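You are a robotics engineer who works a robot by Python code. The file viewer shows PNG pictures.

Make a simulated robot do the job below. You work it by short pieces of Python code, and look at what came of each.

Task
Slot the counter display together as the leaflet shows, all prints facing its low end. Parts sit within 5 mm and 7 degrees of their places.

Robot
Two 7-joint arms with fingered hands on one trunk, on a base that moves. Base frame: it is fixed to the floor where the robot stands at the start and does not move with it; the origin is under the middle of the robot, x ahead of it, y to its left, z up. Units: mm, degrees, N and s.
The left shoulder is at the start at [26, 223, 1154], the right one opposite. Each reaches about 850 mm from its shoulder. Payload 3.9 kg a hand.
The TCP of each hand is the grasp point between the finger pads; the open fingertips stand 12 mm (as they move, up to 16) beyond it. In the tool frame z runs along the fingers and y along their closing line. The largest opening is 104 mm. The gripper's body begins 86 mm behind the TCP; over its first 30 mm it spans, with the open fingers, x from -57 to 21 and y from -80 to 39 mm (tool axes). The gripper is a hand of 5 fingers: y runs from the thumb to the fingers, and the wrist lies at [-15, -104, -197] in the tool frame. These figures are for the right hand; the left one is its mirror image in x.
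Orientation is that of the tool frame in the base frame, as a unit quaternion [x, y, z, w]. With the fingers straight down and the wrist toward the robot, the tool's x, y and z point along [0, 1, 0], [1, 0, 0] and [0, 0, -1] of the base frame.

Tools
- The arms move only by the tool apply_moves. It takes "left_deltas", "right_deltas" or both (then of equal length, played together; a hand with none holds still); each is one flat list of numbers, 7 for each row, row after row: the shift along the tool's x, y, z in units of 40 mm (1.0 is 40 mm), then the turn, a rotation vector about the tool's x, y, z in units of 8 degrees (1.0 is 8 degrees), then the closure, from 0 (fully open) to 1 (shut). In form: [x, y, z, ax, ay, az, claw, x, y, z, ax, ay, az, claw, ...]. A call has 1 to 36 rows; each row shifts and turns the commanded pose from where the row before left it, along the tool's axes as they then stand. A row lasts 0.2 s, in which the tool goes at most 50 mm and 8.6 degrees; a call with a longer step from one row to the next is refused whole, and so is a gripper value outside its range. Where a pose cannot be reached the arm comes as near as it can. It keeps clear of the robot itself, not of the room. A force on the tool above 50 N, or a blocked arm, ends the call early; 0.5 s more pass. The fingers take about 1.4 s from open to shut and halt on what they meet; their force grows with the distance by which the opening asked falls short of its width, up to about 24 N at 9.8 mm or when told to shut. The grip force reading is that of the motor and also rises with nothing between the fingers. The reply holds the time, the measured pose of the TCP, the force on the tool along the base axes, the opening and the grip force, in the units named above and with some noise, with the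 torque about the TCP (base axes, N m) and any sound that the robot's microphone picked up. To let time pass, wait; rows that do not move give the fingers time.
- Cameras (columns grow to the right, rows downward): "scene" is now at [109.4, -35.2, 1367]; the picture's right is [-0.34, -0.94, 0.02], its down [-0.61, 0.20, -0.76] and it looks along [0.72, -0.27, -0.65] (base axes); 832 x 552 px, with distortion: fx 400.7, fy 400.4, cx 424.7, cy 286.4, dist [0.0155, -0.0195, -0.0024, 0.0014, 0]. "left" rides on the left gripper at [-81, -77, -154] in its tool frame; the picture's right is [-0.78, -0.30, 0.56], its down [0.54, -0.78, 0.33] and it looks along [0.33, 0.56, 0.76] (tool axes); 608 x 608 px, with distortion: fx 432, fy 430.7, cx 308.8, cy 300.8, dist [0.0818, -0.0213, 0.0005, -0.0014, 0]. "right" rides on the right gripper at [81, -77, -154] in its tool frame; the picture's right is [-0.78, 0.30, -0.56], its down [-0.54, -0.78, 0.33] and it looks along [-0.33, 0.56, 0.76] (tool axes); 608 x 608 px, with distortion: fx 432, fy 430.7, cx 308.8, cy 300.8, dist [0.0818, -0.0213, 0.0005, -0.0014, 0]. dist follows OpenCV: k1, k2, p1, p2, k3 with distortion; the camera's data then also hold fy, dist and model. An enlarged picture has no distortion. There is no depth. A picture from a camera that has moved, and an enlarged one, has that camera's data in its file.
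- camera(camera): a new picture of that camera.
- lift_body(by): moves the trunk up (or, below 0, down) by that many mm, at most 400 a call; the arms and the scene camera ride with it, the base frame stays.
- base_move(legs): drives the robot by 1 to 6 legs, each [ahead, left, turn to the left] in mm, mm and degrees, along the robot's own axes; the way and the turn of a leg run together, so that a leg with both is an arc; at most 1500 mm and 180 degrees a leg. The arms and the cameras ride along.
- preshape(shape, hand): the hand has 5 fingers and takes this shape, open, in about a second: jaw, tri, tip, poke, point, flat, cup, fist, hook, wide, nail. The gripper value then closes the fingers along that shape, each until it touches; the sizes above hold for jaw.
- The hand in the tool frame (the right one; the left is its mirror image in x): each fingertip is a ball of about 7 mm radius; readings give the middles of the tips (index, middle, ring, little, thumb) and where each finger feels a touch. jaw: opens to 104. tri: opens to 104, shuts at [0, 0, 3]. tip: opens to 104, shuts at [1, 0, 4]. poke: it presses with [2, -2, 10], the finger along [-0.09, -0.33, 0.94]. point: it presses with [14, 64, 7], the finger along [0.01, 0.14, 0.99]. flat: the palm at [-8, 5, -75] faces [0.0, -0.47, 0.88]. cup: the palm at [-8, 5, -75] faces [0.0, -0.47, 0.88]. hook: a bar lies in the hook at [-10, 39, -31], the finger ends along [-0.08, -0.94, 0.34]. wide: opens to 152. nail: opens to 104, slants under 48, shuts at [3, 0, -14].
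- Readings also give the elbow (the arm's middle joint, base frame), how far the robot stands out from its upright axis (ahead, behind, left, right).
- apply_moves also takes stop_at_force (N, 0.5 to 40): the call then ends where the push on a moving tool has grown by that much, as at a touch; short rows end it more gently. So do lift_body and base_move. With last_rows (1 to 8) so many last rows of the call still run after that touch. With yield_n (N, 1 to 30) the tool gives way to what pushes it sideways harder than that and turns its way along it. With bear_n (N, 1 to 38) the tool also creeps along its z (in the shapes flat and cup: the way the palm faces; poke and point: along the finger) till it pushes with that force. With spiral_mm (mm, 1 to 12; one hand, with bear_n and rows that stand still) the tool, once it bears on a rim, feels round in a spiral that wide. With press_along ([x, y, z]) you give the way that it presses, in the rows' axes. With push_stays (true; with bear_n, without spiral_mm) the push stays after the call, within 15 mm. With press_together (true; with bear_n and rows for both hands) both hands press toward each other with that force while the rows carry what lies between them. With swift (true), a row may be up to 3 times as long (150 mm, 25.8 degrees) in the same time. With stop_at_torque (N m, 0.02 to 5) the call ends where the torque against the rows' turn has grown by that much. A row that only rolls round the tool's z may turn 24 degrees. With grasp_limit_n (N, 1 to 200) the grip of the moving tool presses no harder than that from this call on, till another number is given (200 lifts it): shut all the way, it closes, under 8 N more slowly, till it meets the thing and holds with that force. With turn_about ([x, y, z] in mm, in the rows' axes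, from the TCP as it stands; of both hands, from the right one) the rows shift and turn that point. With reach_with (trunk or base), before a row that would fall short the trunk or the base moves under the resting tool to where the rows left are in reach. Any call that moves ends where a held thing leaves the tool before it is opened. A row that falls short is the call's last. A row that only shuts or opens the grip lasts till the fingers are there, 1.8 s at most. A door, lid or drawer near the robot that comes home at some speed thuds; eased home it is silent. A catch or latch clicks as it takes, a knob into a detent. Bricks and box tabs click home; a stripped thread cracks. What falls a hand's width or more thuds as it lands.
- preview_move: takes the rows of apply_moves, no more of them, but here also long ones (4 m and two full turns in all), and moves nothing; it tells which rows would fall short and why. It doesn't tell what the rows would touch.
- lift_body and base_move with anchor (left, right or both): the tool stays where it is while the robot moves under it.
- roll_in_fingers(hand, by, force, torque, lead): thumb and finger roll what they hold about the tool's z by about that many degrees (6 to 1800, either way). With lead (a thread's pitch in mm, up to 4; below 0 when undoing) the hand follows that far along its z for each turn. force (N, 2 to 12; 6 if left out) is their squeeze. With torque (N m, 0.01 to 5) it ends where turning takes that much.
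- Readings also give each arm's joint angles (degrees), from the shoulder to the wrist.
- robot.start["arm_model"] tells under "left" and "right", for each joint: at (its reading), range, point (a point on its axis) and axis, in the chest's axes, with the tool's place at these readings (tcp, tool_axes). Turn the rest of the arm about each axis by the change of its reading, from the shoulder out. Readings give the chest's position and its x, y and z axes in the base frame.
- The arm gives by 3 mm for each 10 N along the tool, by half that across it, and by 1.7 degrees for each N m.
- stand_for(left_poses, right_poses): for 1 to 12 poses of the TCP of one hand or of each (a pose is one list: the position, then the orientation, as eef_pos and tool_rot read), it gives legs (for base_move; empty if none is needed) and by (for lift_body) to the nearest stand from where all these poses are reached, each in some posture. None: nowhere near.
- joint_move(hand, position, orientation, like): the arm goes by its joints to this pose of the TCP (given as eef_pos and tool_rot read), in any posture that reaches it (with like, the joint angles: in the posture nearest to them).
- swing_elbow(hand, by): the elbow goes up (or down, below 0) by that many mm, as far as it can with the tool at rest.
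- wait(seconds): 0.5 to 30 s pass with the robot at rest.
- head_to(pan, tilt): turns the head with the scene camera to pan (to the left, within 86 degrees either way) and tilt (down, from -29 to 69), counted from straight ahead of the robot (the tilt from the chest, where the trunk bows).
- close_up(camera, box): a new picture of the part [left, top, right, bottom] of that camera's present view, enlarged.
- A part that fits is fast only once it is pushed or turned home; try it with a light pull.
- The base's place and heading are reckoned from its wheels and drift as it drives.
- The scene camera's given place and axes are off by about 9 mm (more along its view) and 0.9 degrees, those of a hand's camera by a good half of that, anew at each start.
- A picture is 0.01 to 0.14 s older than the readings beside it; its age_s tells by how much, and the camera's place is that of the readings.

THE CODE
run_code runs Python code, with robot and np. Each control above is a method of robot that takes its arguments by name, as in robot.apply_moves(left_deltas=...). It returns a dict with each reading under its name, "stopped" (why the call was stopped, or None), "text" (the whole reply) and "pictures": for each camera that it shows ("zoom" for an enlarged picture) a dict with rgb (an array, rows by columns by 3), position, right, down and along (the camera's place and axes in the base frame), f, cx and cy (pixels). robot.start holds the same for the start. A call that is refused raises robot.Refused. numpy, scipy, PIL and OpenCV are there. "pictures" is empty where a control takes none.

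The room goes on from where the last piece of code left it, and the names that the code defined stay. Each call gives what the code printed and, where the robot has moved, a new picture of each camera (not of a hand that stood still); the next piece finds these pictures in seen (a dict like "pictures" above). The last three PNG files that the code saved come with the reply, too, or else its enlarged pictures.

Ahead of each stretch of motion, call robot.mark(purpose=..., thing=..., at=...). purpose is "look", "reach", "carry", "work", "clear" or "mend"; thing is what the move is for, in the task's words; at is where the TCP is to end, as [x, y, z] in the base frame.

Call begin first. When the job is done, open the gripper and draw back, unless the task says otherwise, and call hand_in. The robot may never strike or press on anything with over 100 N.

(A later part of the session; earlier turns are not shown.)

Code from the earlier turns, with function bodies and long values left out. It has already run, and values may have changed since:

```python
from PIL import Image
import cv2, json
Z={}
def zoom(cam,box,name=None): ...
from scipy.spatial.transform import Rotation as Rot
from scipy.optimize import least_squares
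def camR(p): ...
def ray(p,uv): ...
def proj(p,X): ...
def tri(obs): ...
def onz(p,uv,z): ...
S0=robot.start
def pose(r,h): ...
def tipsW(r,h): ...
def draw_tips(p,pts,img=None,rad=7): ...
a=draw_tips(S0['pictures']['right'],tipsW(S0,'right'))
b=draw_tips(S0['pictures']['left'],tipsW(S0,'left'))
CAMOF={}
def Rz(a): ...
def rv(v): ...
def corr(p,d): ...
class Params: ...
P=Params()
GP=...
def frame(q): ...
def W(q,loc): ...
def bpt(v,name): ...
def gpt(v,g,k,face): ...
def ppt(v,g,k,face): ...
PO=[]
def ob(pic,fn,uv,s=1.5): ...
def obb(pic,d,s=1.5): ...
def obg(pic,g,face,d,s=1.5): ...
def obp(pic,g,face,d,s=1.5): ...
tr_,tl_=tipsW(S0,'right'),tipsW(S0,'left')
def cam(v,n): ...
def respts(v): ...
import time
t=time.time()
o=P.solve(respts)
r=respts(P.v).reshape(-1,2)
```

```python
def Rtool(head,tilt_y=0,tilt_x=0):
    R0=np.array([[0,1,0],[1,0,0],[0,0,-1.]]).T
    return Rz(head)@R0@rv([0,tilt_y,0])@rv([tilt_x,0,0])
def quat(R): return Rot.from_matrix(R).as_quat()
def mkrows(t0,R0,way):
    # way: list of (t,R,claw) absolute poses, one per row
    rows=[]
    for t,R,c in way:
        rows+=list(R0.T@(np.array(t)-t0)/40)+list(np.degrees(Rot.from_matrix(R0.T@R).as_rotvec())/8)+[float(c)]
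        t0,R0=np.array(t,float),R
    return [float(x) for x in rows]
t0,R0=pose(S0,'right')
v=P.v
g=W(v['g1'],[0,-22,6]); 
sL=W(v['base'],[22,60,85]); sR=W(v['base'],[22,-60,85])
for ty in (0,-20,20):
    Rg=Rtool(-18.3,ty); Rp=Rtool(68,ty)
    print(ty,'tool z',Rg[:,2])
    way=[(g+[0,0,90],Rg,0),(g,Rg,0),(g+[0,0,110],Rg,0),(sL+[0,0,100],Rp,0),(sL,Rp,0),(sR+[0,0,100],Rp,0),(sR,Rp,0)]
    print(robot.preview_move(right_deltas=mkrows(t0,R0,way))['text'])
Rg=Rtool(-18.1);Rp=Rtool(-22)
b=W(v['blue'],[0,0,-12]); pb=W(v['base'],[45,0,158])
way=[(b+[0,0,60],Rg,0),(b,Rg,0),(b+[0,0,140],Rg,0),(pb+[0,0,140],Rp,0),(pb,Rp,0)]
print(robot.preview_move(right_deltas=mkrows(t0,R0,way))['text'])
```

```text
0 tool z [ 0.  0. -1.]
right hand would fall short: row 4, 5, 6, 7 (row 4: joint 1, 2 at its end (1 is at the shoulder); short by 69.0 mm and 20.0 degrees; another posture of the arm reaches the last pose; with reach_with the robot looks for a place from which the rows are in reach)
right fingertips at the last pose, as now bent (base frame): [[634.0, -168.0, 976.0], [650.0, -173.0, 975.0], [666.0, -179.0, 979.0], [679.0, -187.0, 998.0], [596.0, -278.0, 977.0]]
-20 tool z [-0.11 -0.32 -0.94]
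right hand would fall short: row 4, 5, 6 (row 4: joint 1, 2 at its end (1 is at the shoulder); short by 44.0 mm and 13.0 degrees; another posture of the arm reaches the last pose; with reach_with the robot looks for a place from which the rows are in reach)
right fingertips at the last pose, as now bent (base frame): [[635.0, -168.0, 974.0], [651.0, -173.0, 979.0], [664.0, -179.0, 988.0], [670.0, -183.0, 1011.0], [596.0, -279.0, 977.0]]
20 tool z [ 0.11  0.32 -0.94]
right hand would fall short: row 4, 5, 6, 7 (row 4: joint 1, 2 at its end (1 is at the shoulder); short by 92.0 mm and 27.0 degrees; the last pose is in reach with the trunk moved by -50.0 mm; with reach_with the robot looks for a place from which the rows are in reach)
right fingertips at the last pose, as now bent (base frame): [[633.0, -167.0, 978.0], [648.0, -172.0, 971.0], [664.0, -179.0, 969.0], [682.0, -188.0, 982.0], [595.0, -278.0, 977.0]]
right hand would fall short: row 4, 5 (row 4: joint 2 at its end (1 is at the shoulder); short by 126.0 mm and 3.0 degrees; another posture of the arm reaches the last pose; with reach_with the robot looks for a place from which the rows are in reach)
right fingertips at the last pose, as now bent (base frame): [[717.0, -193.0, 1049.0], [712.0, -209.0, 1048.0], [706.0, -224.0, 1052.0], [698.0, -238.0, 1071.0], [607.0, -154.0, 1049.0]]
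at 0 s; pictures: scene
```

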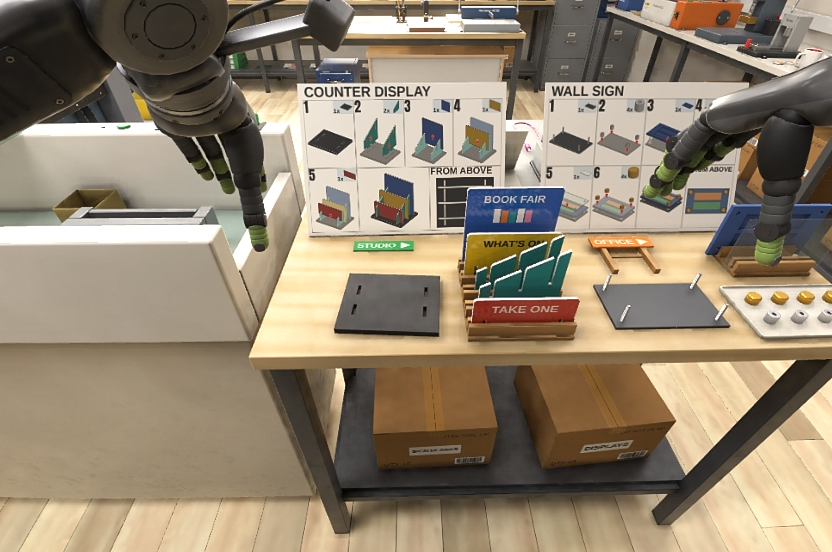

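```python
AM=S0['arm_model']
def rod(a,th):
    K=np.array([[0,-a[2],a[1]],[a[2],0,-a[0]],[-a[1],a[0],0]]); return np.eye(3)+np.sin(th)*K+(1-np.cos(th))*K@K
def FK(h,q,full=False):
    m=AM[h]; R=np.eye(3); t=np.zeros(3); pts=[];axs=[]
    for i in range(7):
        a=np.array(m['axis'][i]);a/=np.linalg.norm(a);p=np.array(m['point'][i])
        pts.append(R@p+t);axs.append(R@a)
        Ri=rod(a,np.radians(q[i]-m['at'][i])); t=R@(p-Ri@p)+t; R=R@Ri
    tc=R@np.array(m['tcp'])+t; Rt=R@np.array(m['tool_axes']).T
    return (tc,Rt,np.array(pts),np.array(axs)) if full else (tc,Rt)
def chest(r): return np.array(r['chest position']),np.array(r['chest axes']).T
def IK(h,t,R,q0,ch,it=80,mid=0.0):
    tc,Rc=ch; t=Rc.T@(t-tc); R=Rc.T@R; q=np.array(q0,float); rg=np.array(AM[h]['range'])
    for _ in range(it):
        p,Rt,pts,axs=FK(h,q,True)
        e=np.r_[(t-p)/300,Rot.from_matrix(R@Rt.T).as_rotvec()]
        J=np.vstack([np.cross(axs,p-pts).T/300,axs.T])
        Jp=J.T@np.linalg.inv(J@J.T+1e-3*np.eye(6))
        u=(q-rg.mean(1))/((rg[:,1]-rg[:,0])/2)
        dq=Jp@e-mid*(np.eye(7)-Jp@J)@(u**5)
        n=np.abs(dq).max(); dq*=min(1,.25/max(n,1e-9))
        q=np.clip(q+np.degrees(dq),rg[:,0],rg[:,1])
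    p,Rt,pts,axs=FK(h,q,True)
    return q,np.linalg.norm(t-p),np.degrees(np.linalg.norm(Rot.from_matrix(R@Rt.T).as_rotvec())),Rc@pts[3]+tc
ch0=chest(S0); q0=np.array(S0['right_joint angles'])
print(ch0[1]@FK('right',q0)[0]+ch0[0])
def tasks(ty=0):
    Rg=Rtool(-18.3,ty); Rp=Rtool(68,ty);R1=Rtool(-18.1);R2=Rtool(-22)
    return [('g1',g,Rg),('g1up',g+[0,0,110],Rg),('sLup',sL+[0,0,100],Rp),('sL',sL,Rp),('sR',sR,Rp),('b',b,R1),('bup',b+[0,0,130],R1),('pbup',pb+[0,0,120],R2),('pb',pb,R2),('red',W(v['red'],[0,0,-12]),R1),('pred',W(v['base'],[-45,0,57]),R2)]
def evalstand(dx,dy,dth,dz,ty=0,pr=True):
    Rb=Rz(dth); ch=(Rb@ch0[0]+[dx,dy,dz],Rb@ch0[1]); q=q0; rg=np.array(AM['right']['range'])
    for n,t,R in tasks(ty):
        q,e,a,el=IK('right',t,R,q,ch,mid=.3)
        if pr: print(n,q.round(0),round(e,1),round(a,1),'margin',np.minimum(q-rg[:,0],rg[:,1]-q).min().round(0),el.round(0))
for st in [(0,0,0,0),(0,0,0,100),(80,0,0,0),(100,60,-20,0)]:
    print(st);evalstand(*st)
```

```text
[ 328.56 -382.07 1179.84]
(0, 0, 0, 0)
g1 [-37. 125.  28. 107.  73. -48.  72.] 0.0 0.0 margin 22.0 [ 162. -486. 1293.]
g1up [-28. 124.  37. 102.  88. -62.  57.] 0.0 0.0 margin 23.0 [ 140. -487. 1312.]
sLup [-66. 147.  75.  41. 136. -70. -51.] 153.7 15.2 margin 0.0 [ 293. -385. 1252.]
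sL [-66. 147.  68.  49. 140. -58. -55.] 167.5 15.7 margin 0.0 [ 294. -385. 1250.]
sR [-66. 145.  63.  57. 142. -60. -62.] 71.0 6.6 margin 0.0 [ 287. -398. 1246.]
b [-51. 138.  43.  72.  95. -51.  45.] 0.1 0.0 margin 9.0 [ 238. -433. 1289.]
bup [-48. 141.  56.  58. 100. -68.  33.] 0.1 0.0 margin 6.0 [ 238. -415. 1315.]
pbup [-54. 147.  66.  60.  91. -76.  60.] 126.0 13.6 margin 0.0 [ 268. -386. 1303.]
pb [-61. 147.  59.  71.  84. -66.  72.] 99.7 11.0 margin 0.0 [ 284. -387. 1272.]
red [-39. 125.  27. 116.  62. -50.  86.] 0.0 0.0 margin 22.0 [ 171. -485. 1288.]
pred [-63. 147.  54.  94.  71. -64.  98.] 63.5 8.5 margin 0.0 [ 289. -387. 1259.]
(0, 0, 0, 100)
g1 [-50. 129.  23. 106.  56. -39.  90.] 0.1 0.0 margin 16.0 [ 203. -474. 1368.]
g1up [-36. 125.  28. 107.  75. -50.  70.] 0.0 0.0 margin 22.0 [ 159. -487. 1395.]
sLup [-66. 147.  68.  49. 140. -58. -55.] 167.5 15.7 margin 0.0 [ 294. -385. 1350.]
sL [-66. 147.  63.  54. 143. -47. -60.] 223.7 19.8 margin 0.0 [ 294. -386. 1348.]
sR [-66. 144.  58.  60. 147. -50. -68.] 150.3 13.5 margin 0.0 [ 285. -402. 1343.]
b [-59. 139.  36.  74.  90. -38.  55.] 0.1 0.0 margin 7.0 [ 257. -428. 1362.]
bup [-50. 138.  46.  70.  97. -55.  42.] 0.1 0.0 margin 9.0 [ 235. -432. 1395.]
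pbup [-59. 147.  60.  69.  86. -67.  70.] 101.2 11.2 margin 0.0 [ 281. -386. 1378.]
pb [-66. 147.  53.  74.  78. -57.  82.] 108.2 11.9 margin 0.0 [ 294. -388. 1345.]
red [-55. 130.  24. 112.  43. -43. 106.] 0.1 0.0 margin 11.0 [ 219. -468. 1354.]
pred [-66. 147.  47.  93.  60. -57. 110.] 111.4 13.1 margin 0.0 [ 294. -389. 1343.]
(80, 0, 0, 0)
g1 [-20. 113.  17. 124.  67. -56.  75.] 0.0 0.0 margin 20.0 [ 175. -521. 1273.]
g1up [ -9. 116.  25. 118.  85. -67.  61.] 0.0 0.0 margin 26.0 [ 155. -514. 1297.]
sLup [-64. 147.  70.  68. 134. -61. -40.] 24.4 2.8 margin 0.0 [ 369. -385. 1261.]
sL [-66. 147.  63.  73. 135. -48. -44.] 41.9 4.1 margin 0.0 [ 374. -386. 1248.]
sR [-62. 133.  55.  83. 139. -50. -54.] 0.1 0.0 margin 4.0 [ 324. -451. 1243.]
b [-38. 128.  35.  94.  87. -53.  56.] 0.0 0.0 margin 19.0 [ 253. -475. 1303.]
bup [-33. 130.  47.  82.  97. -69.  43.] 0.0 0.0 margin 17.0 [ 247. -463. 1327.]
pbup [-46. 147.  65.  81.  91. -79.  71.] 40.4 5.4 margin 0.0 [ 326. -386. 1335.]
pb [-53. 147.  58.  92.  81. -69.  84.] 24.6 3.4 margin 0.0 [ 348. -387. 1303.]
red [-26. 114.  17. 132.  56. -58.  89.] 0.0 0.0 margin 12.0 [ 189. -518. 1269.]
pred [-59. 147.  54. 112.  67. -70. 110.] 22.6 3.9 margin 0.0 [ 360. -388. 1279.]
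(100, 60, -20, 0)
g1 [-45. 134.  38. 106.  78. -41.  61.] 0.1 0.0 margin 13.0 [ 144. -436. 1299.]
g1up [-38. 132.  47. 100.  94. -55.  47.] 0.0 0.0 margin 15.0 [ 120. -432. 1321.]
sLup [-66. 147.  76.  58. 138. -66. -51.] 191.8 20.3 margin 0.0 [ 244. -402. 1252.]
sL [-66. 147.  70.  63. 140. -55. -56.] 202.6 20.6 margin 0.0 [ 244. -402. 1250.]
sR [-66. 147.  67.  62. 143. -62. -67.] 109.4 11.1 margin 0.0 [ 244. -403. 1249.]
b [-58. 147.  54.  71.  98. -49.  36.] 4.0 0.5 margin 0.0 [ 229. -399. 1282.]
bup [-53. 147.  65.  58. 103. -66.  25.] 38.1 4.1 margin 0.0 [ 217. -393. 1307.]
pbup [-52. 147.  71.  74.  93. -72.  61.] 164.9 19.0 margin 0.0 [ 215. -392. 1313.]
pb [-60. 147.  65.  83.  82. -63.  74.] 150.0 17.6 margin 0.0 [ 233. -399. 1277.]
red [-46. 133.  35. 116.  64. -42.  78.] 0.1 0.0 margin 14.0 [ 145. -439. 1293.]
pred [-64. 147.  60. 105.  66. -63.  98.] 108.5 15.3 margin 0.0 [ 240. -402. 1258.]
at 0 s; pictures: none, as the robot has not moved
```

```python
def evalstand(dx,dy,dth,dz,ty=0,qs=(100,50,-70,90,80,-70,50)):
    Rb=Rz(dth); ch=(Rb@ch0[0]+[dx,dy,dz],Rb@ch0[1]); q=np.array(qs,float); rg=np.array(AM['right']['range'])
    for n,t,R in tasks(ty):
        q,e,a,el=IK('right',t,R,q,ch,mid=.3)
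        print(n,q.round(0),round(e,1),round(a,1),'margin',np.minimum(q-rg[:,0],rg[:,1]-q).min().round(0),el.round(0))
for st in [(0,0,0,0,0),(0,0,0,0,20),(0,0,0,0,-20),(60,0,0,0,0)]:
    print(st);evalstand(*st)
ps=[list(t)+list(quat(R)) for n,t,R in tasks(0)]
print(robot.stand_for(right_poses=[[float(x) for x in p] for p in ps])['text'])
```

```text
(0, 0, 0, 0, 0)
g1 [ 86.  69. -76. 107.  59. -77.  58.] 0.0 0.0 margin 37.0 [ 162. -520. 1142.]
g1up [107.  66. -83. 102.  70. -86.  52.] 0.0 0.0 margin 29.0 [ 173. -513. 1195.]
sLup [ 98.  10. -58.  25.  91. -85. -52.] 0.1 0.0 margin 23.0 [ 349. -260. 1193.]
sL [ 86.  14. -57.  35.  89. -78. -52.] 0.0 0.0 margin 33.0 [ 346. -284. 1126.]
sR [ 82.  34. -60.  55.  97. -80. -51.] 0.0 0.0 margin 35.0 [ 303. -391. 1111.]
b [ 95.  49. -76.  72.  63. -76.  40.] 0.0 0.0 margin 39.0 [ 252. -459. 1168.]
bup [112.  42. -81.  58.  71. -85.  31.] 0.0 0.0 margin 30.0 [ 265. -428. 1243.]
pbup [114.  19. -88.  54.  70. -88.  55.] 0.0 0.0 margin 27.0 [ 320. -310. 1269.]
pb [102.  25. -87.  67.  61. -82.  65.] 0.0 0.0 margin 33.0 [ 327. -342. 1201.]
red [ 80.  69. -76. 116.  53. -78.  67.] 0.0 0.0 margin 28.0 [ 156. -522. 1129.]
pred [ 94.  31. -92.  93.  53. -85.  86.] 0.0 0.0 margin 30.0 [ 315. -376. 1157.]
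(0, 0, 0, 0, 20)
g1 [ 72.  77. -63. 106.  70. -59.  56.] 0.0 0.0 margin 38.0 [ 115. -537. 1129.]
g1up [ 91.  74. -65. 101.  79. -74.  53.] 0.0 0.0 margin 41.0 [ 135. -532. 1159.]
sLup [ 98.   8. -57.  16. 100. -96. -48.] 45.9 2.0 margin 14.0 [ 349. -254. 1194.]
sL [ 89.   8. -53.  16.  94. -91. -53.] 39.7 1.7 margin 14.0 [ 352. -251. 1143.]
sR [ 93.  12. -48.   2.  88. -99. -68.] 10.3 0.6 margin 0.0 [ 348. -278. 1168.]
b [ 170.  -23.  -40.    2.   95. -105. -172.] 868.0 130.8 margin 0.0 [  77.  -83. 1447.]
bup [ 170.  -23.  -58.    2.   78.  -93. -172.] 740.5 146.6 margin 0.0 [  81.  -79. 1445.]
pbup [ 170.  -23.  -57.    2.   79. -111. -172.] 595.2 140.1 margin 0.0 [  81.  -79. 1445.]
pb [ 170.  -23.  -43.    2.   94. -100. -172.] 768.2 131.8 margin 0.0 [  78.  -82. 1447.]
red [ 170.  -23.  -56.    2.   81. -113. -172.] 783.8 140.9 margin 0.0 [  81.  -79. 1445.]
pred [ 170.  -23.  -49.    2.   88.  -92. -172.] 808.2 138.7 margin 0.0 [  79.  -81. 1446.]
(0, 0, 0, 0, -20)
g1 [ 97.  59. -91. 106.  51. -91.  57.] 0.0 0.0 margin 24.0 [ 210. -493. 1168.]
g1up [116.  56. -97. 101.  63. -96.  51.] 0.0 0.0 margin 19.0 [ 209. -484. 1230.]
sLup [ 93.  24. -66.  62.  84. -70. -39.] 0.0 0.0 margin 45.0 [ 331. -339. 1164.]
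sL [ 81.  25. -64.  66.  77. -63. -40.] 0.0 0.0 margin 48.0 [ 324. -347. 1100.]
sR [ 76.  43. -60.  79.  83. -65. -45.] 0.0 0.0 margin 50.0 [ 268. -434. 1093.]
b [ 95.  49. -76.  72.  63. -77.  40.] 0.0 0.0 margin 38.0 [ 253. -459. 1167.]
bup [112.  42. -81.  58.  71. -85.  31.] 0.0 0.0 margin 30.0 [ 265. -428. 1243.]
pbup [114.  19. -88.  54.  70. -88.  55.] 0.0 0.0 margin 27.0 [ 320. -310. 1269.]
pb [102.  25. -87.  67.  61. -82.  65.] 0.0 0.0 margin 33.0 [ 327. -342. 1201.]
red [ 80.  69. -76. 116.  53. -78.  67.] 0.0 0.0 margin 28.0 [ 156. -522. 1129.]
pred [ 94.  31. -92.  93.  53. -85.  86.] 0.0 0.0 margin 30.0 [ 315. -376. 1157.]
(60, 0, 0, 0, 0)
g1 [ 82.  77. -73. 120.  59. -79.  62.] 0.0 0.0 margin 24.0 [ 175. -538. 1144.]
g1up [108.  74. -80. 114.  72. -90.  56.] 0.0 0.0 margin 25.0 [ 191. -532. 1186.]
sLup [ 94.  26. -66.  60.  99. -81. -34.] 0.0 0.0 margin 34.0 [ 387. -349. 1168.]
sL [ 82.  28. -63.  65.  93. -74. -36.] 0.0 0.0 margin 41.0 [ 379. -359. 1105.]
sR [ 78.  45. -61.  77.  99. -76. -41.] 0.0 0.0 margin 39.0 [ 322. -443. 1103.]
b [ 96.  60. -78.  89.  64. -79.  47.] 0.0 0.0 margin 36.0 [ 267. -495. 1170.]
bup [116.  53. -85.  77.  74. -88.  39.] 0.0 0.0 margin 27.0 [ 280. -472. 1241.]
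pbup [120.  28. -94.  75.  76. -90.  66.] 0.0 0.0 margin 25.0 [ 352. -359. 1288.]
pb [106.  33. -93.  86.  65. -85.  75.] 0.0 0.0 margin 30.0 [ 364. -383. 1218.]
red [ 77.  78. -74. 128.  52. -79.  71.] 0.0 0.0 margin 16.0 [ 172. -538. 1135.]
pred [ 97.  36. -97. 108.  55. -88.  96.] 0.0 0.0 margin 27.0 [ 362. -398. 1173.]
legs: [[150.0, 75.0, 0.0]]
by: 0.0
at 0 s; pictures: scene
```

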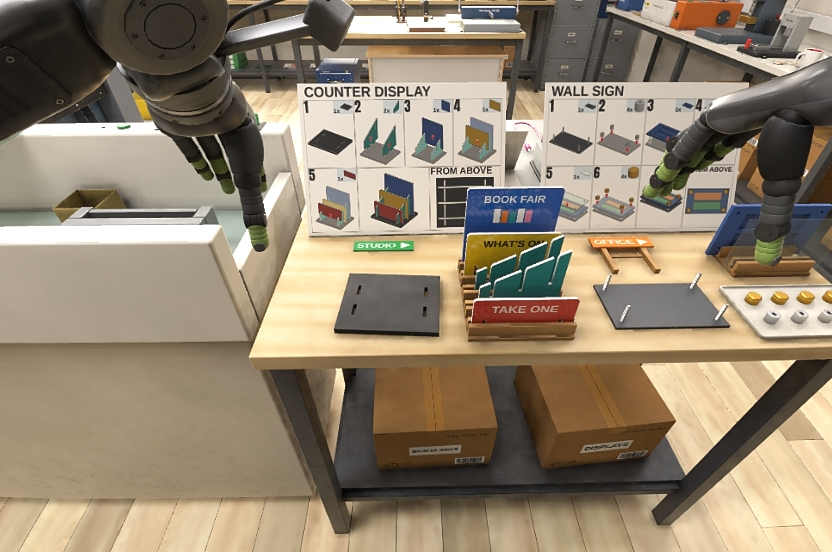

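```python
Rg=Rtool(-18.3,-20)
for up in (100,130):
  hov=g+[0,0,up]+Rz(-18.3)@np.array([-15,0,0])
  for qs in ([116,56,-97,101,63,-96,51],[80,60,-60,101,63,-96,51]):
    qh,e,a,el=IK('right',hov,Rg,qs,ch0,mid=.3 if qs[0]>100 else 0); print(hov,qh,e,a,el)
    for s in np.linspace(0,1,6):
        p,R,pts,_=FK('right',q0+(qh-q0)*s,True); print('  ',(ch0[1]@p+ch0[0]).round(0),(ch0[1]@R)[:,2],(ch0[1]@pts[3]+ch0[0]).round(0))
```

```text
[ 500.36 -365.89 1085.8 ] [115.73  57.86 -97.16 105.01  63.04 -96.51  53.34] 0.02736882138082651 0.006676207990254039 [ 202.15 -489.39 1226.42]
   [ 329. -382. 1180.] [-0. -0. -1.] [  11. -544. 1220.]
   [ 357. -403. 1137.] [-0.04  0.11 -0.99] [  33. -550. 1175.]
   [ 393. -396. 1098.] [-0.09  0.15 -0.98] [  75. -547. 1148.]
   [ 433. -374. 1072.] [-0.13  0.09 -0.99] [ 126. -535. 1148.]
   [ 469. -358. 1065.] [-0.14 -0.08 -0.99] [ 172. -515. 1176.]
   [ 500. -366. 1086.] [-0.11 -0.32 -0.94] [ 202. -489. 1226.]
[ 500.36 -365.89 1085.8 ] [  90.77   55.6   -64.42  105.02   50.82 -109.01   45.05] 1.2888077909577372e-13 9.980648411621862e-15 [ 225.   -482.65 1155.64]
   [ 329. -382. 1180.] [-0. -0. -1.] [  11. -544. 1220.]
   [ 355. -414. 1143.] [-0.03  0.05 -1.  ] [  35. -550. 1174.]
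   [ 388. -422. 1105.] [-0.07  0.06 -1.  ] [  75. -547. 1141.]
   [ 426. -410. 1079.] [-0.11  0.   -0.99] [ 125. -534. 1125.]
   [ 465. -389. 1071.] [-0.13 -0.13 -0.98] [ 178. -512. 1130.]
   [ 500. -366. 1086.] [-0.11 -0.32 -0.94] [ 225. -483. 1156.]
[ 500.36 -365.89 1115.8 ] [120.21  56.54 -98.05 102.64  65.96 -97.89  51.14] 0.02881077865733054 0.006856226218472198 [ 201.58 -484.94 1242.55]
   [ 329. -382. 1180.] [-0. -0. -1.] [  11. -544. 1220.]
   [ 356. -403. 1141.] [-0.03  0.12 -0.99] [  34. -550. 1174.]
   [ 394. -394. 1106.] [-0.08  0.17 -0.98] [  78. -546. 1148.]
   [ 434. -371. 1085.] [-0.13  0.1  -0.99] [ 131. -533. 1152.]
   [ 471. -356. 1086.] [-0.14 -0.07 -0.99] [ 176. -512. 1186.]
   [ 500. -366. 1116.] [-0.11 -0.32 -0.94] [ 202. -485. 1243.]
[ 500.36 -365.89 1115.8 ] [  94.36   54.11  -63.53  102.65   52.08 -111.61   42.67] 2.628588004357054e-13 2.0342544803847708e-14 [ 231.15 -477.45 1168.62]
   [ 329. -382. 1180.] [-0. -0. -1.] [  11. -544. 1220.]
   [ 354. -415. 1147.] [-0.02  0.06 -1.  ] [  36. -550. 1173.]
   [ 388. -423. 1114.] [-0.06  0.07 -1.  ] [  78. -546. 1140.]
   [ 427. -411. 1093.] [-0.11  0.01 -0.99] [ 131. -532. 1127.]
   [ 466. -389. 1092.] [-0.13 -0.13 -0.98] [ 184. -509. 1137.]
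   [ 500. -366. 1116.] [-0.11 -0.32 -0.94] [ 231. -477. 1169.]
at 0 s; pictures: none, as the robot has not moved
```

```python
LOG=[]
def show(r,h='right'):
    LOG.append(r); global last; last=r
    print('stopped:',r['stopped'],'| t',r['clock'])
    t,R=pose(r,h)
    print(' pos',t,'rot',r[h+'_tool_rot'],'F',r[h+'_wrist_force'],'T',r[h+'_torque'],'open',r[h+'_opening'],'grip',r[h+'_grasp_force'])
    print(' tips',r[h+'_fingertips'],'q',r[h+'_joint angles'],'chest',r['chest position'])
    ex=[l for l in r['text'].split('\n') if not any(l.startswith(k) for k in ('left_','right_','clock','trunk','robot x','stands','chest','head'))or 'touch' in l or 'mean' in l]
    if ex: print(' ',ex)
robot.mark(purpose='reach',thing='first green side',at=[float(x) for x in g])
r=robot.preshape(shape='tri',hand='right'); show(r); print(r['text'])
```

```text
stopped: None | t 0.9
 pos [ 329.7 -384.6 1178. ] rot [0.707, 0.707, 0.0, -0.002] F [0.4, 0.6, 0.1] T [-0.02, -0.02, 0.0] open 101.8 grip 0.1
 tips [[8.7, 57.6, 3.6], [-8.5, 58.5, 4.0], [-25.4, -8.3, -50.9], [-37.1, -8.9, -54.7], [0.1, -58.5, 1.8]] q [32.4, 100.3, 12.6, 121.0, 101.2, -88.8, 32.7] chest [-14.6, -1.6, 1156.7]
clock: 0.9
left_eef_pos: [520.4, -1.7, 1154.3]
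left_tool_rot: [0.706, 0.708, -0.001, -0.001]
left_wrist_force: [-0.5, -0.1, 0.0]
left_torque: [0.0, 0.0, 0.02]
left_opening: 103.6
left_grasp_force: 0.0
left_shape: jaw
left_fingertips: [[-6.1, 57.2, 3.4], [11.3, 58.3, 3.7], [27.8, 60.5, -0.2], [43.4, 57.6, -18.6], [0.2, -59.1, 1.8]]
left_joint angles: [110.3, 15.0, -76.8, 87.2, 70.5, -96.5, 68.9]
left_elbow: [333.8, 290.0, 1256.1]
right_eef_pos: [329.7, -384.6, 1178.0]
right_tool_rot: [0.707, 0.707, 0.0, -0.002]
right_wrist_force: [0.4, 0.6, 0.1]
right_torque: [-0.02, -0.02, 0.0]
right_opening: 101.8
right_grasp_force: 0.1
right_shape: tri
right_fingertips: [[8.7, 57.6, 3.6], [-8.5, 58.5, 4.0], [-25.4, -8.3, -50.9], [-37.1, -8.9, -54.7], [0.1, -58.5, 1.8]]
right_joint angles: [32.4, 100.3, 12.6, 121.0, 101.2, -88.8, 32.7]
right_elbow: [9.3, -546.8, 1220.6]
trunk travel left (down, up): [-271.0, 121.0]
robot x, y, heading: [3.7, -1.4, 0.2]
stands out: [597.0, 384.0, 355.0, 620.0]
chest position: [-14.6, -1.6, 1156.7]
chest axes: [[0.9985, 0.0001, -0.0545], [0.0, 1.0, 0.0018], [0.0545, -0.0018, 0.9985]]
head pan, tilt: [-19.7, 37.2]
at 1 s; pictures: scene
```

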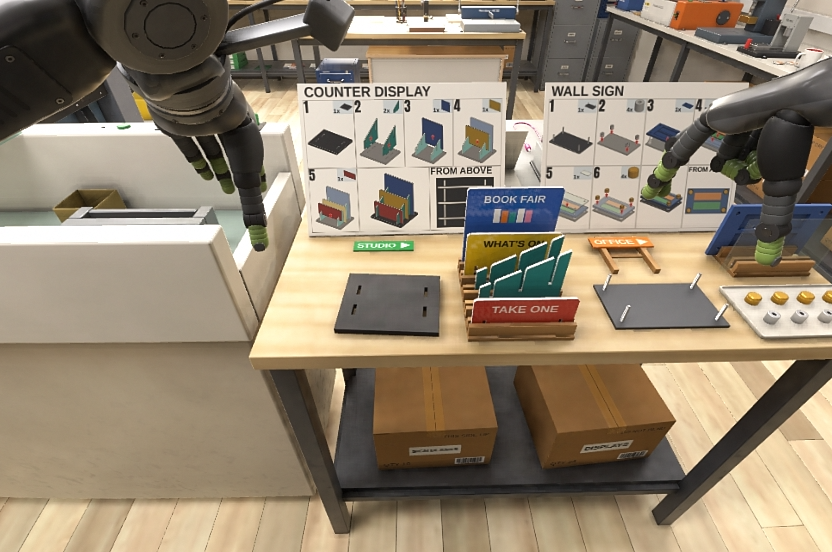

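```python
hov=g+[0,0,110]+Rz(-18.3)@np.array([-10,0,0])
qh,e,a,el=IK('right',hov,Rg,[116,56,-97,101,63,-96,51],ch0,mid=.3)
r=robot.joint_move(hand='right',position=[float(x) for x in hov],orientation=[float(x) for x in quat(Rg)],like=[float(x) for x in qh]); show(r)
```

```text
stopped: None | t 5.3
 pos [ 505.4 -368.1 1094.9] rot [0.798, 0.578, -0.141, 0.1] F [-0.2, -0.5, -1.2] T [0.0, 0.0, 0.01] open 101.8 grip 0.0
 tips [[8.7, 57.6, 3.6], [-8.5, 58.5, 4.0], [-25.0, -6.9, -55.1], [-36.4, -7.9, -60.3], [-0.2, -59.8, 2.2]] q [113.6, 57.3, -92.6, 103.6, 62.5, -98.8, 51.3] chest [-11.0, -1.9, 1157.6]
at 5 s; pictures: scene, right
```

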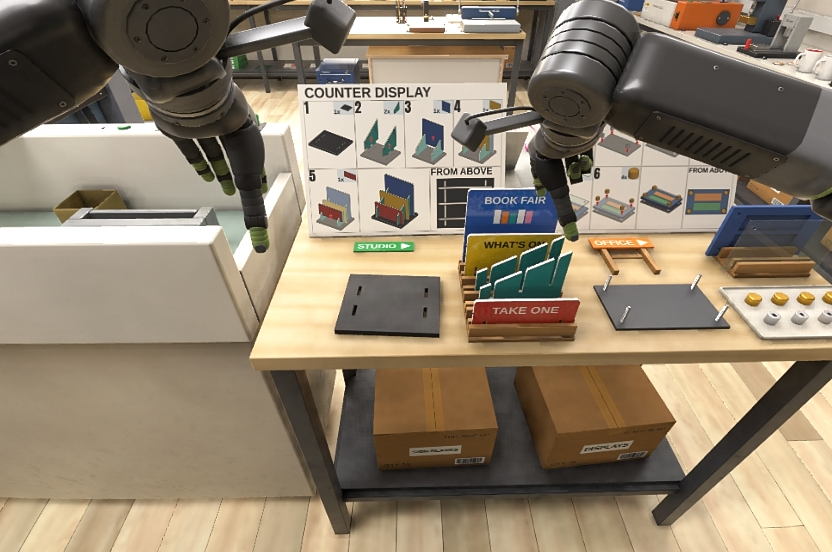

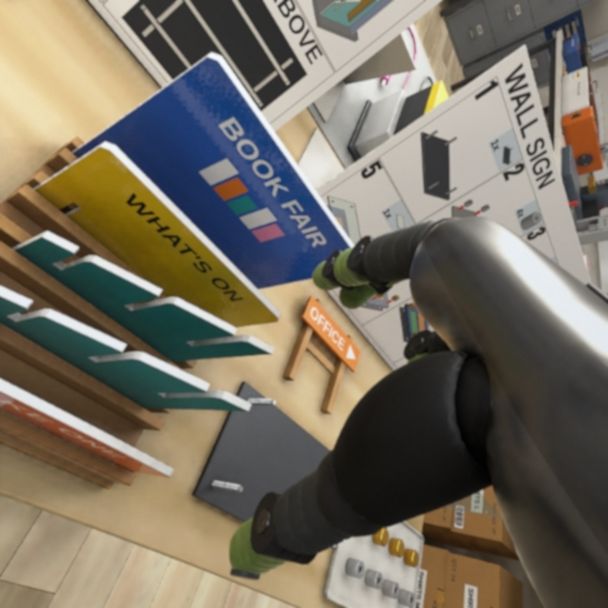

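```python
def zoom(cam_,box,name=None,save=True):
    r=robot.close_up(camera=cam_,box=[int(x) for x in box])
    p=r['pictures']['zoom']
    if name:
        Z[name]=p; CAMOF[name]=cam_; RD[name]=last
        if save: Image.fromarray(p['rgb']).save(name+'.png')
    return p
RD={}
zoom('right',[0,200,290,490],'r1_green')
zoom('right',[60,30,380,350],'r1_blue')
zoom('scene',[480,125,660,250],'s1_hand')
print({a:b for a,b in Z['s1_hand'].items() if a!='rgb'})
for g_ in ('g1','g2'):
  for k in ('tl','s1r','s2l','s2r','s3l','s3r','tr'): print(g_,k,[proj(cam(P.v,'r1_green'),gpt(P.v,g_,k,f))[0].round(0) for f in(-1,1)])
print(proj(cam(P.v,'s1_hand'),tipsW(last,'right')))
```

```text
{'position': array([ 110.3,  -34.6, 1368.2]), 'right': array([-0.34, -0.94,  0.02]), 'down': array([-0.61,  0.2 , -0.76]), 'along': array([ 0.72, -0.27, -0.64]), 'f': 1768.2, 'cx': -221.5, 'cy': 708.8, 'age_s': 0.028}
g1 tl [array([-14., 189.]), array([ -1., 174.])]
g1 s1r [array([ 94., 242.]), array([105., 227.])]
g1 s2l [array([246., 316.]), array([255., 302.])]
g1 s2r [array([281., 333.]), array([290., 319.])]
g1 s3l [array([419., 401.]), array([427., 386.])]
g1 s3r [array([452., 417.]), array([459., 402.])]
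g1 tr [array([508., 445.]), array([514., 430.])]
g2 tl [array([87., 77.]), array([98., 65.])]
g2 s1r [array([183., 128.]), array([193., 116.])]
g2 s2l [array([320., 200.]), array([328., 188.])]
g2 s2r [array([352., 217.]), array([359., 204.])]
g2 s3l [array([476., 283.]), array([483., 270.])]
g2 s3r [array([506., 298.]), array([512., 286.])]
g2 tr [array([557., 326.]), array([562., 313.])]
[[289.43 302.34]
 [341.19 285.58]
 [434.67 193.36]
 [475.93 164.42]
 [424.43 487.11]]
at 5 s; pictures: r1_green.png, r1_blue.png, s1_hand.png
```

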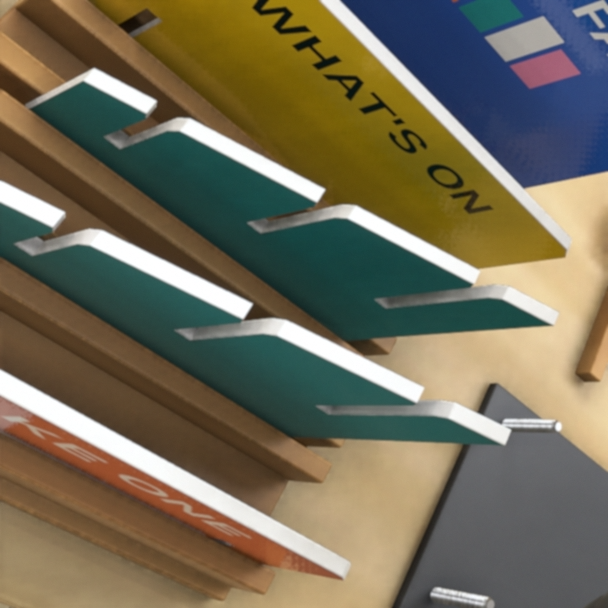

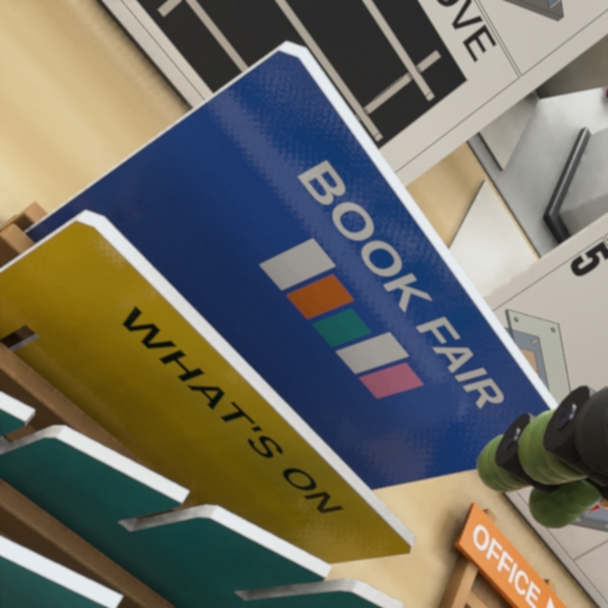

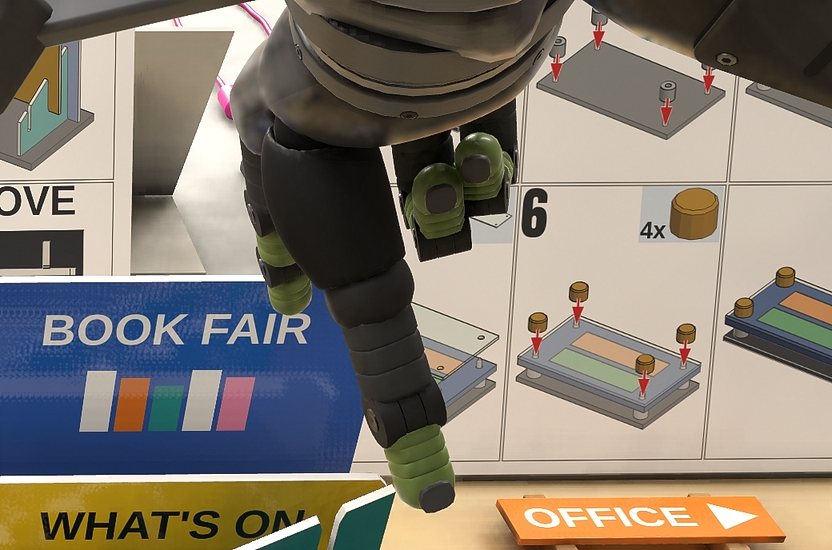

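```python
obg('r1_green','g1',-1,{'s1r':(90,245),'s2l':(244,319),'s2r':(277,334),'s3l':(416,402),'s3r':(447,417),'tr':(504,445),'b2l':(176,330),'b2r':(190,340),'b3l':(316,406),'b3r':(329,415),'b1l':(15,244),'b1r':(31,256)},2)
obg('r1_green','g1',1,{'s1r':(100,229),'s2l':(253,304),'s2r':(286,319),'s3l':(423,387),'s3r':(454,402),'tr':(511,430)},2)
obg('r1_green','g2',-1,{'tl':(85,81),'s1r':(180,131),'s2l':(317,203),'s2r':(349,219),'s3l':(472,284),'s3r':(501,298),'tr':(553,326),'b2l':(248,223),'b2r':(261,233),'b3l':(375,299),'b3r':(386,308),'b1l':(105,137),'b1r':(119,149)},2)
obg('r1_green','g2',1,{'tl':(95,68),'s1r':(189,118),'s2l':(325,190),'s2r':(357,206),'s3l':(479,271),'s3r':(507,285),'tr':(559,313)},2)
obp('r1_blue','blue',-1,{'TL':(297,55),'L':(279,48)},2);obp('r1_blue','blue',1,{'TL':(306,47),'L':(288,41)},2)
obp('r1_blue','yel',-1,{'TL':(94,226),'L':(77,219),'TR':(411,547)},2);obp('r1_blue','yel',1,{'TL':(104,216),'L':(86,210)},2)
obp('r1_green','red',-1,{'TR':(345,577)},2);obp('r1_green','red',1,{'TR':(351,563)},2)
t1=tipsW(last,'right')
ob('s1_hand',lambda v:t1[0],(290,296),5);ob('s1_hand',lambda v:t1[4],(426,486),5);ob('s1_hand',lambda v:t1[2],(438,190),5);ob('s1_hand',lambda v:t1[3],(480,158),5)
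o=P.solve(respts);print(o.cost,len(o.fun))
for k in P.v:
    if not k.startswith('gp'): print(k,P.v[k],P.sd[k])
r=respts(P.v).reshape(-1,2)
for (pic,fn,uv,s),e in zip(PO,r):
    if np.abs(e).max()>1.5: print(pic,uv,e*s)
t0,R0=pose(S0,'right')
for n,a,b_ in (('tip',(281,331),(466,416)),('DIP',(293,305),(484,396)),('PIP',(331,255),(535,374))):
    X,e=tri([(cam(P.v,'s_rhand'),a),(cam(P.v,'r_rack'),b_)]); print(n,R0.T@(X-t0),e)
def ontoolx(p,uv,x,t0,R0):
    o,d=ray(p,uv); o=R0.T@(o-t0); d=R0.T@d; return o+d*(x-o[0])/d[0]
for n,uv,x in (('MCP',(428,150),12),('MCPback',(430,112),8),('PIPback',(322,238),8),('thumbIP',(567,432),9),('thumbMCP',(605,315),2),('thumbCMC',(620,150),2)): print(n,ontoolx(cam(P.v,'s_rhand'),uv,x,t0,R0))
```

```text
53.71007338218501 460
c_scene [ 1.95 -5.57 10.34 -0.6  -0.39  0.53] [1.63 1.36 1.02 0.15 0.16 0.1 ]
c_right [ 0.66 -2.03  3.15 -0.28 -0.45  0.06] [0.69 0.74 0.68 0.1  0.08 0.11]
c_left [ 2.39 -1.41 -1.19  0.07  0.24 -0.28] [1.42 1.45 1.95 0.21 0.2  0.19]
base [ 618.25 -159.62  892.81  -22.03] [1.19 0.76 1.34 0.14]
bdim [142.69 168.87   9.8   59.67  25.1  -24.64  24.87  24.94   5.82] [0.56 0.52 0.53 0.17 0.26 0.25 0.29 0.26 0.15]
g1 [ 521.11 -348.98  979.28  -18.33    0.15    0.07] [0.67 0.7  0.93 0.32 0.38 0.23]
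g2 [ 558.79 -361.46  979.33  -18.3    -0.07   -0.08] [0.67 0.76 1.01 0.35 0.45 0.23]
th [4.71] [0.13]
blue [ 635.44 -386.08 1058.83  -18.52   -0.02   -0.13] [1.37 1.13 1.18 0.49 1.89 0.24]
yel [ 597.17 -373.5   997.54  -18.2    -0.07    0.08] [0.91 0.89 1.06 0.38 1.92 0.24]
red [ 483.3  -335.7   959.95  -18.18    0.12   -0.04] [0.83 0.7  0.97 0.37 1.93 0.27]
pdim [79.72  3.9 ] [0.25 0.16]
s_green [245. 357.] [ 3.19 -0.56]
s_green [634. 203.] [-3.41  0.13]
s_green [629. 191.] [-3.67  0.97]
tip [ 8.03 57.8   3.24] [0.1, 0.1]
DIP [ 11.82  54.31 -10.39] [0.3, 0.3]
PIP [ 14.53  45.23 -34.96] [0.4, 0.4]
MCP [ 12.    28.19 -77.15]
MCPback [  8.    36.17 -86.46]
PIPback [  8.    56.38 -35.83]
thumbIP [  9.   -53.71 -17.06]
thumbMCP [  2.   -41.26 -49.44]
thumbCMC [  2.   -20.62 -91.14]
at 5 s; pictures: none, as the robot has not moved
```

```python
from scipy.spatial.transform import Slerp
from scipy.interpolate import CubicSpline, PchipInterpolator
def ease(s,a=.3):
    # trapezoid speed profile
    s=np.asarray(s,float); vmax=1/(1-a)
    return np.where(s<a,vmax*s*s/(2*a),np.where(s>1-a,1-vmax*(1-s)**2/(2*a),vmax*(s-a/2)))
def line(t0,R0,t1,R1,n,c0,c1=None,a=.3,cn=None):
    c1=c0 if c1 is None else c1; sl=Slerp([0,1],Rot.from_matrix([R0,R1])); cn=cn or n
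    ss=ease(np.arange(1,n+1)/n,a) if a>0 else np.arange(1,n+1)/n
    return [(t0+(np.array(t1)-t0)*s,sl(min(1,s)).as_matrix(),c0+(c1-c0)*min(1,(i+1)/cn)) for i,s in enumerate(ss)]
def play(way,h='right',**kw):
    t0,R0=pose(last,h)
    r=robot.apply_moves(**{h+'_deltas':mkrows(t0,R0,way)},**kw); show(r,h); return r
def prev(way,h='right'):
    t0,R0=pose(last,h); print(robot.preview_move(**{h+'_deltas':mkrows(t0,R0,way)})['text'])
v=P.v
g=W(v['g1'],[0,-21,3]); Rg=Rtool(v['g1'][3],-20)
t0,R0=pose(last,'right')
way=line(t0,R0,g+[0,0,42],Rg,7,0,.78,cn=6)
r=play(way)
zoom('right',[130,230,430,530],'r2_tips')
zoom('scene',[470,190,610,290],'s2_tips');
```

```text
stopped: None | t 7.1
 pos [ 514.1 -368.8 1024.2] rot [0.798, 0.578, -0.141, 0.101] F [0.5, 0.0, 0.0] T [-0.02, 0.03, 0.02] open 23.0 grip 0.1
 tips [[9.0, 17.7, 4.0], [-9.1, 18.7, 4.0], [-25.0, -6.9, -55.1], [-36.0, -8.0, -62.1], [-0.4, -20.3, 3.5]] q [105.4, 58.2, -94.8, 105.4, 56.4, -92.7, 56.2] chest [-10.9, -2.0, 1157.6]
  ["right joints allow a turn about the tool's z of: [110.0, -140.0]"]
at 7 s; pictures: scene, right, r2_tips.png, s2_tips.png
```

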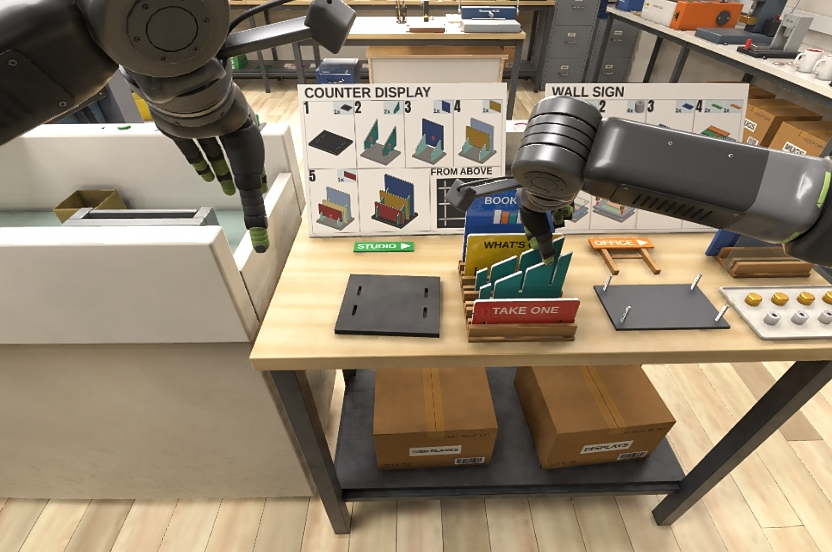

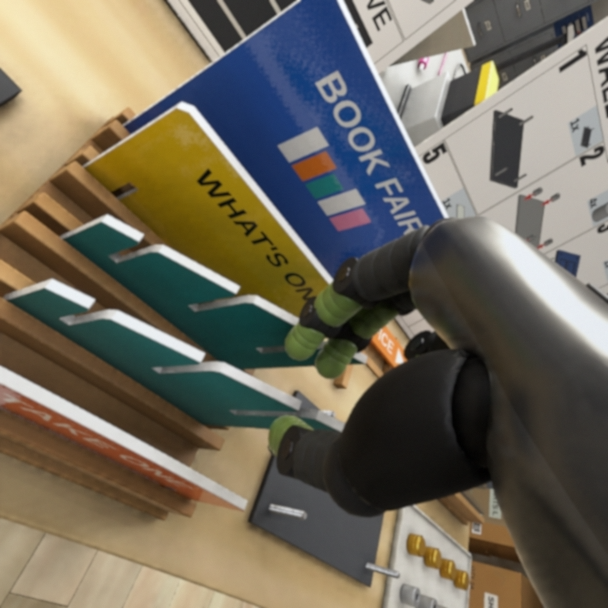

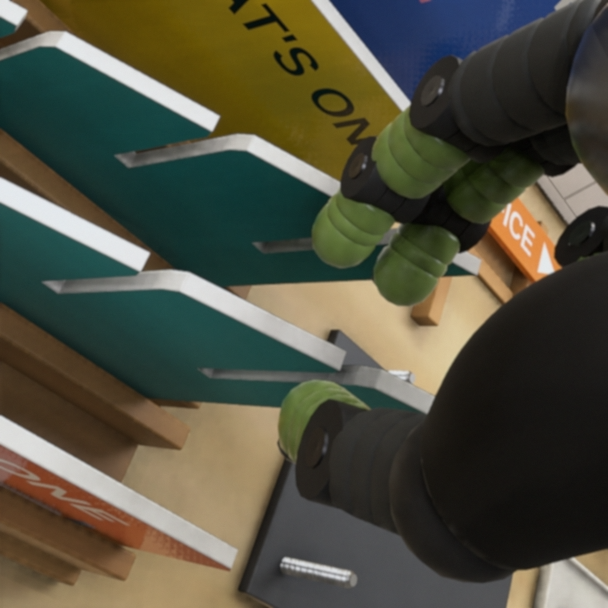

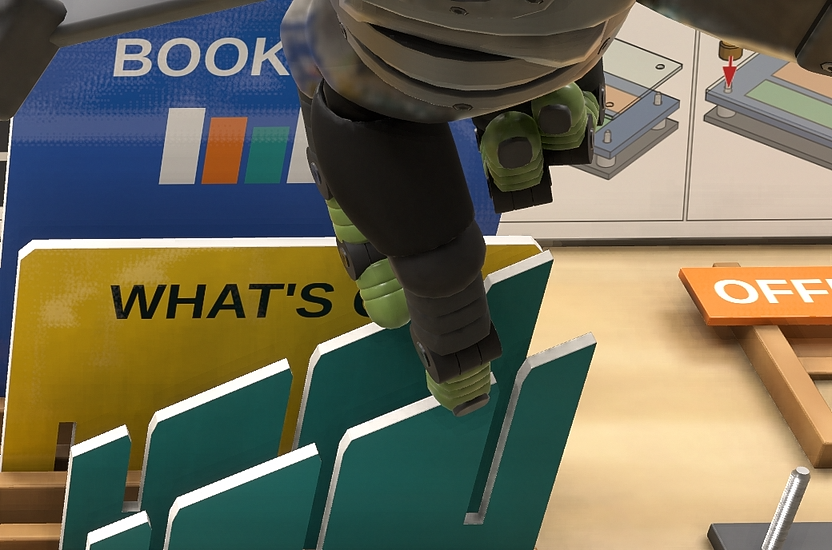

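```python
t2=tipsW(last,'right')
print(proj(cam(P.v,'r2_tips'),t2)[[0,1,4]],proj(cam(P.v,'s2_tips'),t2)[[0,4]])
for g_ in ('g1','g2'):
  for k in ('s2l','s2r','s3l','b2l','b3l'): print(g_,k,[proj(cam(P.v,n),gpt(P.v,g_,k,f))[0].round(0) for n in('r2_tips','s2_tips') for f in(-1,1)])
a=draw_tips(cam(P.v,'r2_tips'),t2);b=draw_tips(cam(P.v,'s2_tips'),t2)
Image.fromarray(np.hstack([a[:550],b])).save('o1.png')
```

```text
[[343.82 236.31]
 [408.25 272.57]
 [322.79 419.96]] [[392.66 307.26]
 [462.62 379.15]]
g1 s2l [array([143., 274.]), array([153., 255.]), array([318., 453.]), array([315., 442.])]
g1 s2r [array([184., 293.]), array([192., 275.]), array([352., 439.]), array([348., 429.])]
g1 s3l [array([341., 372.]), array([347., 354.]), array([496., 382.]), array([491., 372.])]
g1 b2l [array([ 44., 284.]), array([ 54., 268.]), array([302., 563.]), array([299., 552.])]
g1 b3l [array([199., 370.]), array([206., 354.]), array([465., 525.]), array([460., 514.])]
g2 s2l [array([215., 133.]), array([222., 119.]), array([290., 368.]), array([287., 358.])]
g2 s2r [array([250., 152.]), array([258., 138.]), array([322., 354.]), array([319., 345.])]
g2 s3l [array([390., 229.]), array([396., 214.]), array([458., 298.]), array([454., 289.])]
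g2 b2l [array([118., 158.]), array([126., 144.]), array([276., 475.]), array([273., 466.])]
g2 b3l [array([255., 245.]), array([261., 232.]), array([431., 438.]), array([427., 428.])]
at 7 s; pictures: o1.png
```

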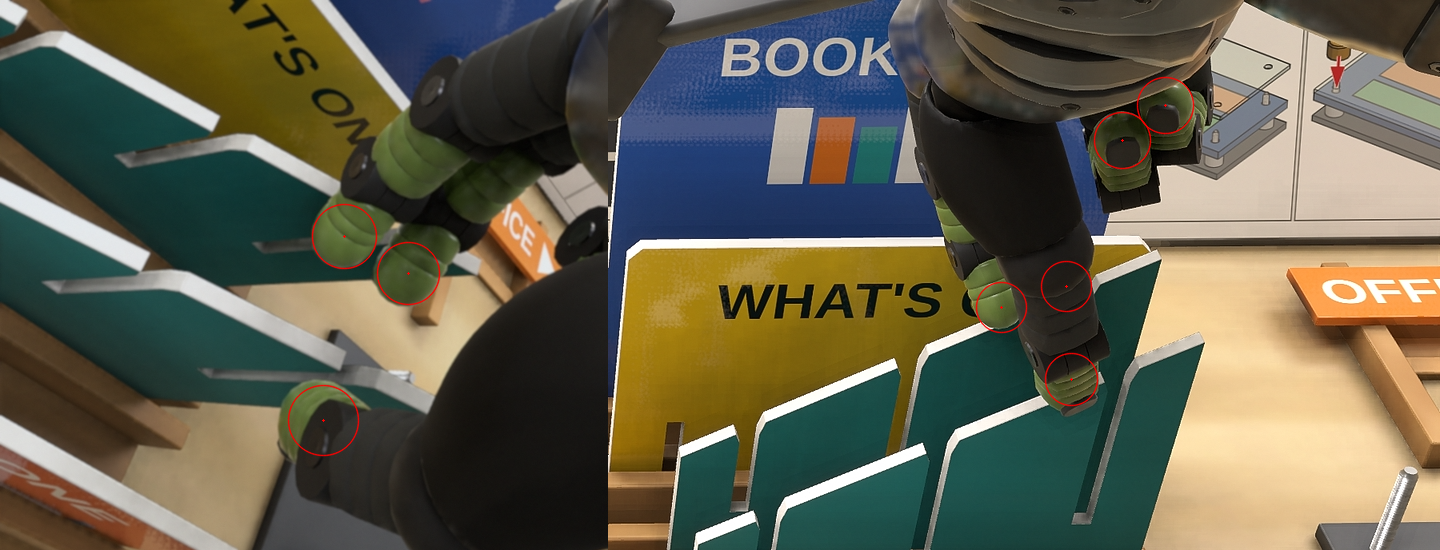

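```python
t0,R0=pose(last,'right')
way=line(t0,R0,g,Rg,5,.78)+[(g,Rg,.78),(g,Rg,1.0),(g,Rg,1.0),(g,Rg,1.0)]
r=play(way); print(r['text'])
zoom('right',[60,200,400,540],'r3_grip');
```

```text
stopped: None | t 10.5
 pos [ 516.1 -368.4  984. ] rot [0.8, 0.574, -0.139, 0.104] F [0.7, 0.6, -0.3] T [0.0, -0.03, 0.04] open 0.0 grip 23.9
 tips [[5.8, 7.5, 4.2], [-9.7, 6.9, 3.3], [-23.6, -7.2, -62.8], [-36.3, -8.0, -68.0], [-1.0, -7.2, 2.9]] q [103.0, 58.6, -98.7, 106.6, 53.1, -88.9, 60.6] chest [-12.7, -1.5, 1154.2]
  ['left_mean force: [-0.12, 0.03, 0.22]', 'right_mean force: [0.15, 0.03, 0.08]', 'right_touch: [[5.4, 1.2, 4.2], [-10.2, 2.1, 3.5], -, -, [-1.4, -3.1, 2.2]]', "right joints allow a turn about the tool's z of: [130.0, -150.0]"]
clock: 10.5
left_eef_pos: [521.4, -2.6, 1153.0]
left_tool_rot: [0.706, 0.708, -0.001, -0.001]
left_wrist_force: [0.5, -0.5, 1.2]
left_mean force: [-0.12, 0.03, 0.22]
left_torque: [0.02, -0.02, 0.0]
left_opening: 103.6
left_grasp_force: 0.1
left_shape: jaw
left_fingertips: [[-6.1, 57.2, 3.4], [11.3, 58.3, 3.7], [27.8, 60.5, -0.2], [43.4, 57.6, -18.6], [0.2, -59.1, 1.8]]
left_joint angles: [110.2, 14.9, -76.3, 87.2, 70.2, -97.0, 68.9]
left_elbow: [331.6, 286.9, 1253.2]
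right_eef_pos: [516.1, -368.4, 984.0]
right_tool_rot: [0.8, 0.574, -0.139, 0.104]
right_wrist_force: [0.7, 0.6, -0.3]
right_mean force: [0.15, 0.03, 0.08]
right_torque: [0.0, -0.03, 0.04]
right_opening: 0.0
right_grasp_force: 23.9
right_shape: tri
right_fingertips: [[5.8, 7.5, 4.2], [-9.7, 6.9, 3.3], [-23.6, -7.2, -62.8], [-36.3, -8.0, -68.0], [-1.0, -7.2, 2.9]]
right_touch: [[5.4, 1.2, 4.2], [-10.2, 2.1, 3.5], -, -, [-1.4, -3.1, 2.2]]
right_joint angles: [103.0, 58.6, -98.7, 106.6, 53.1, -88.9, 60.6]
right_elbow: [213.6, -492.2, 1180.8]
right joints allow a turn about the tool's z of: [130.0, -150.0]
trunk travel left (down, up): [-271.0, 121.0]
robot x, y, heading: [3.7, -1.4, 0.2]
stands out: [597.0, 383.0, 355.0, 565.0]
chest position: [-12.7, -1.5, 1154.2]
chest axes: [[0.9984, 0.0001, -0.0566], [0.0, 1.0, 0.0015], [0.0566, -0.0015, 0.9984]]
head pan, tilt: [-19.7, 37.2]
at 10 s; pictures: scene, right, r3_grip.png
```

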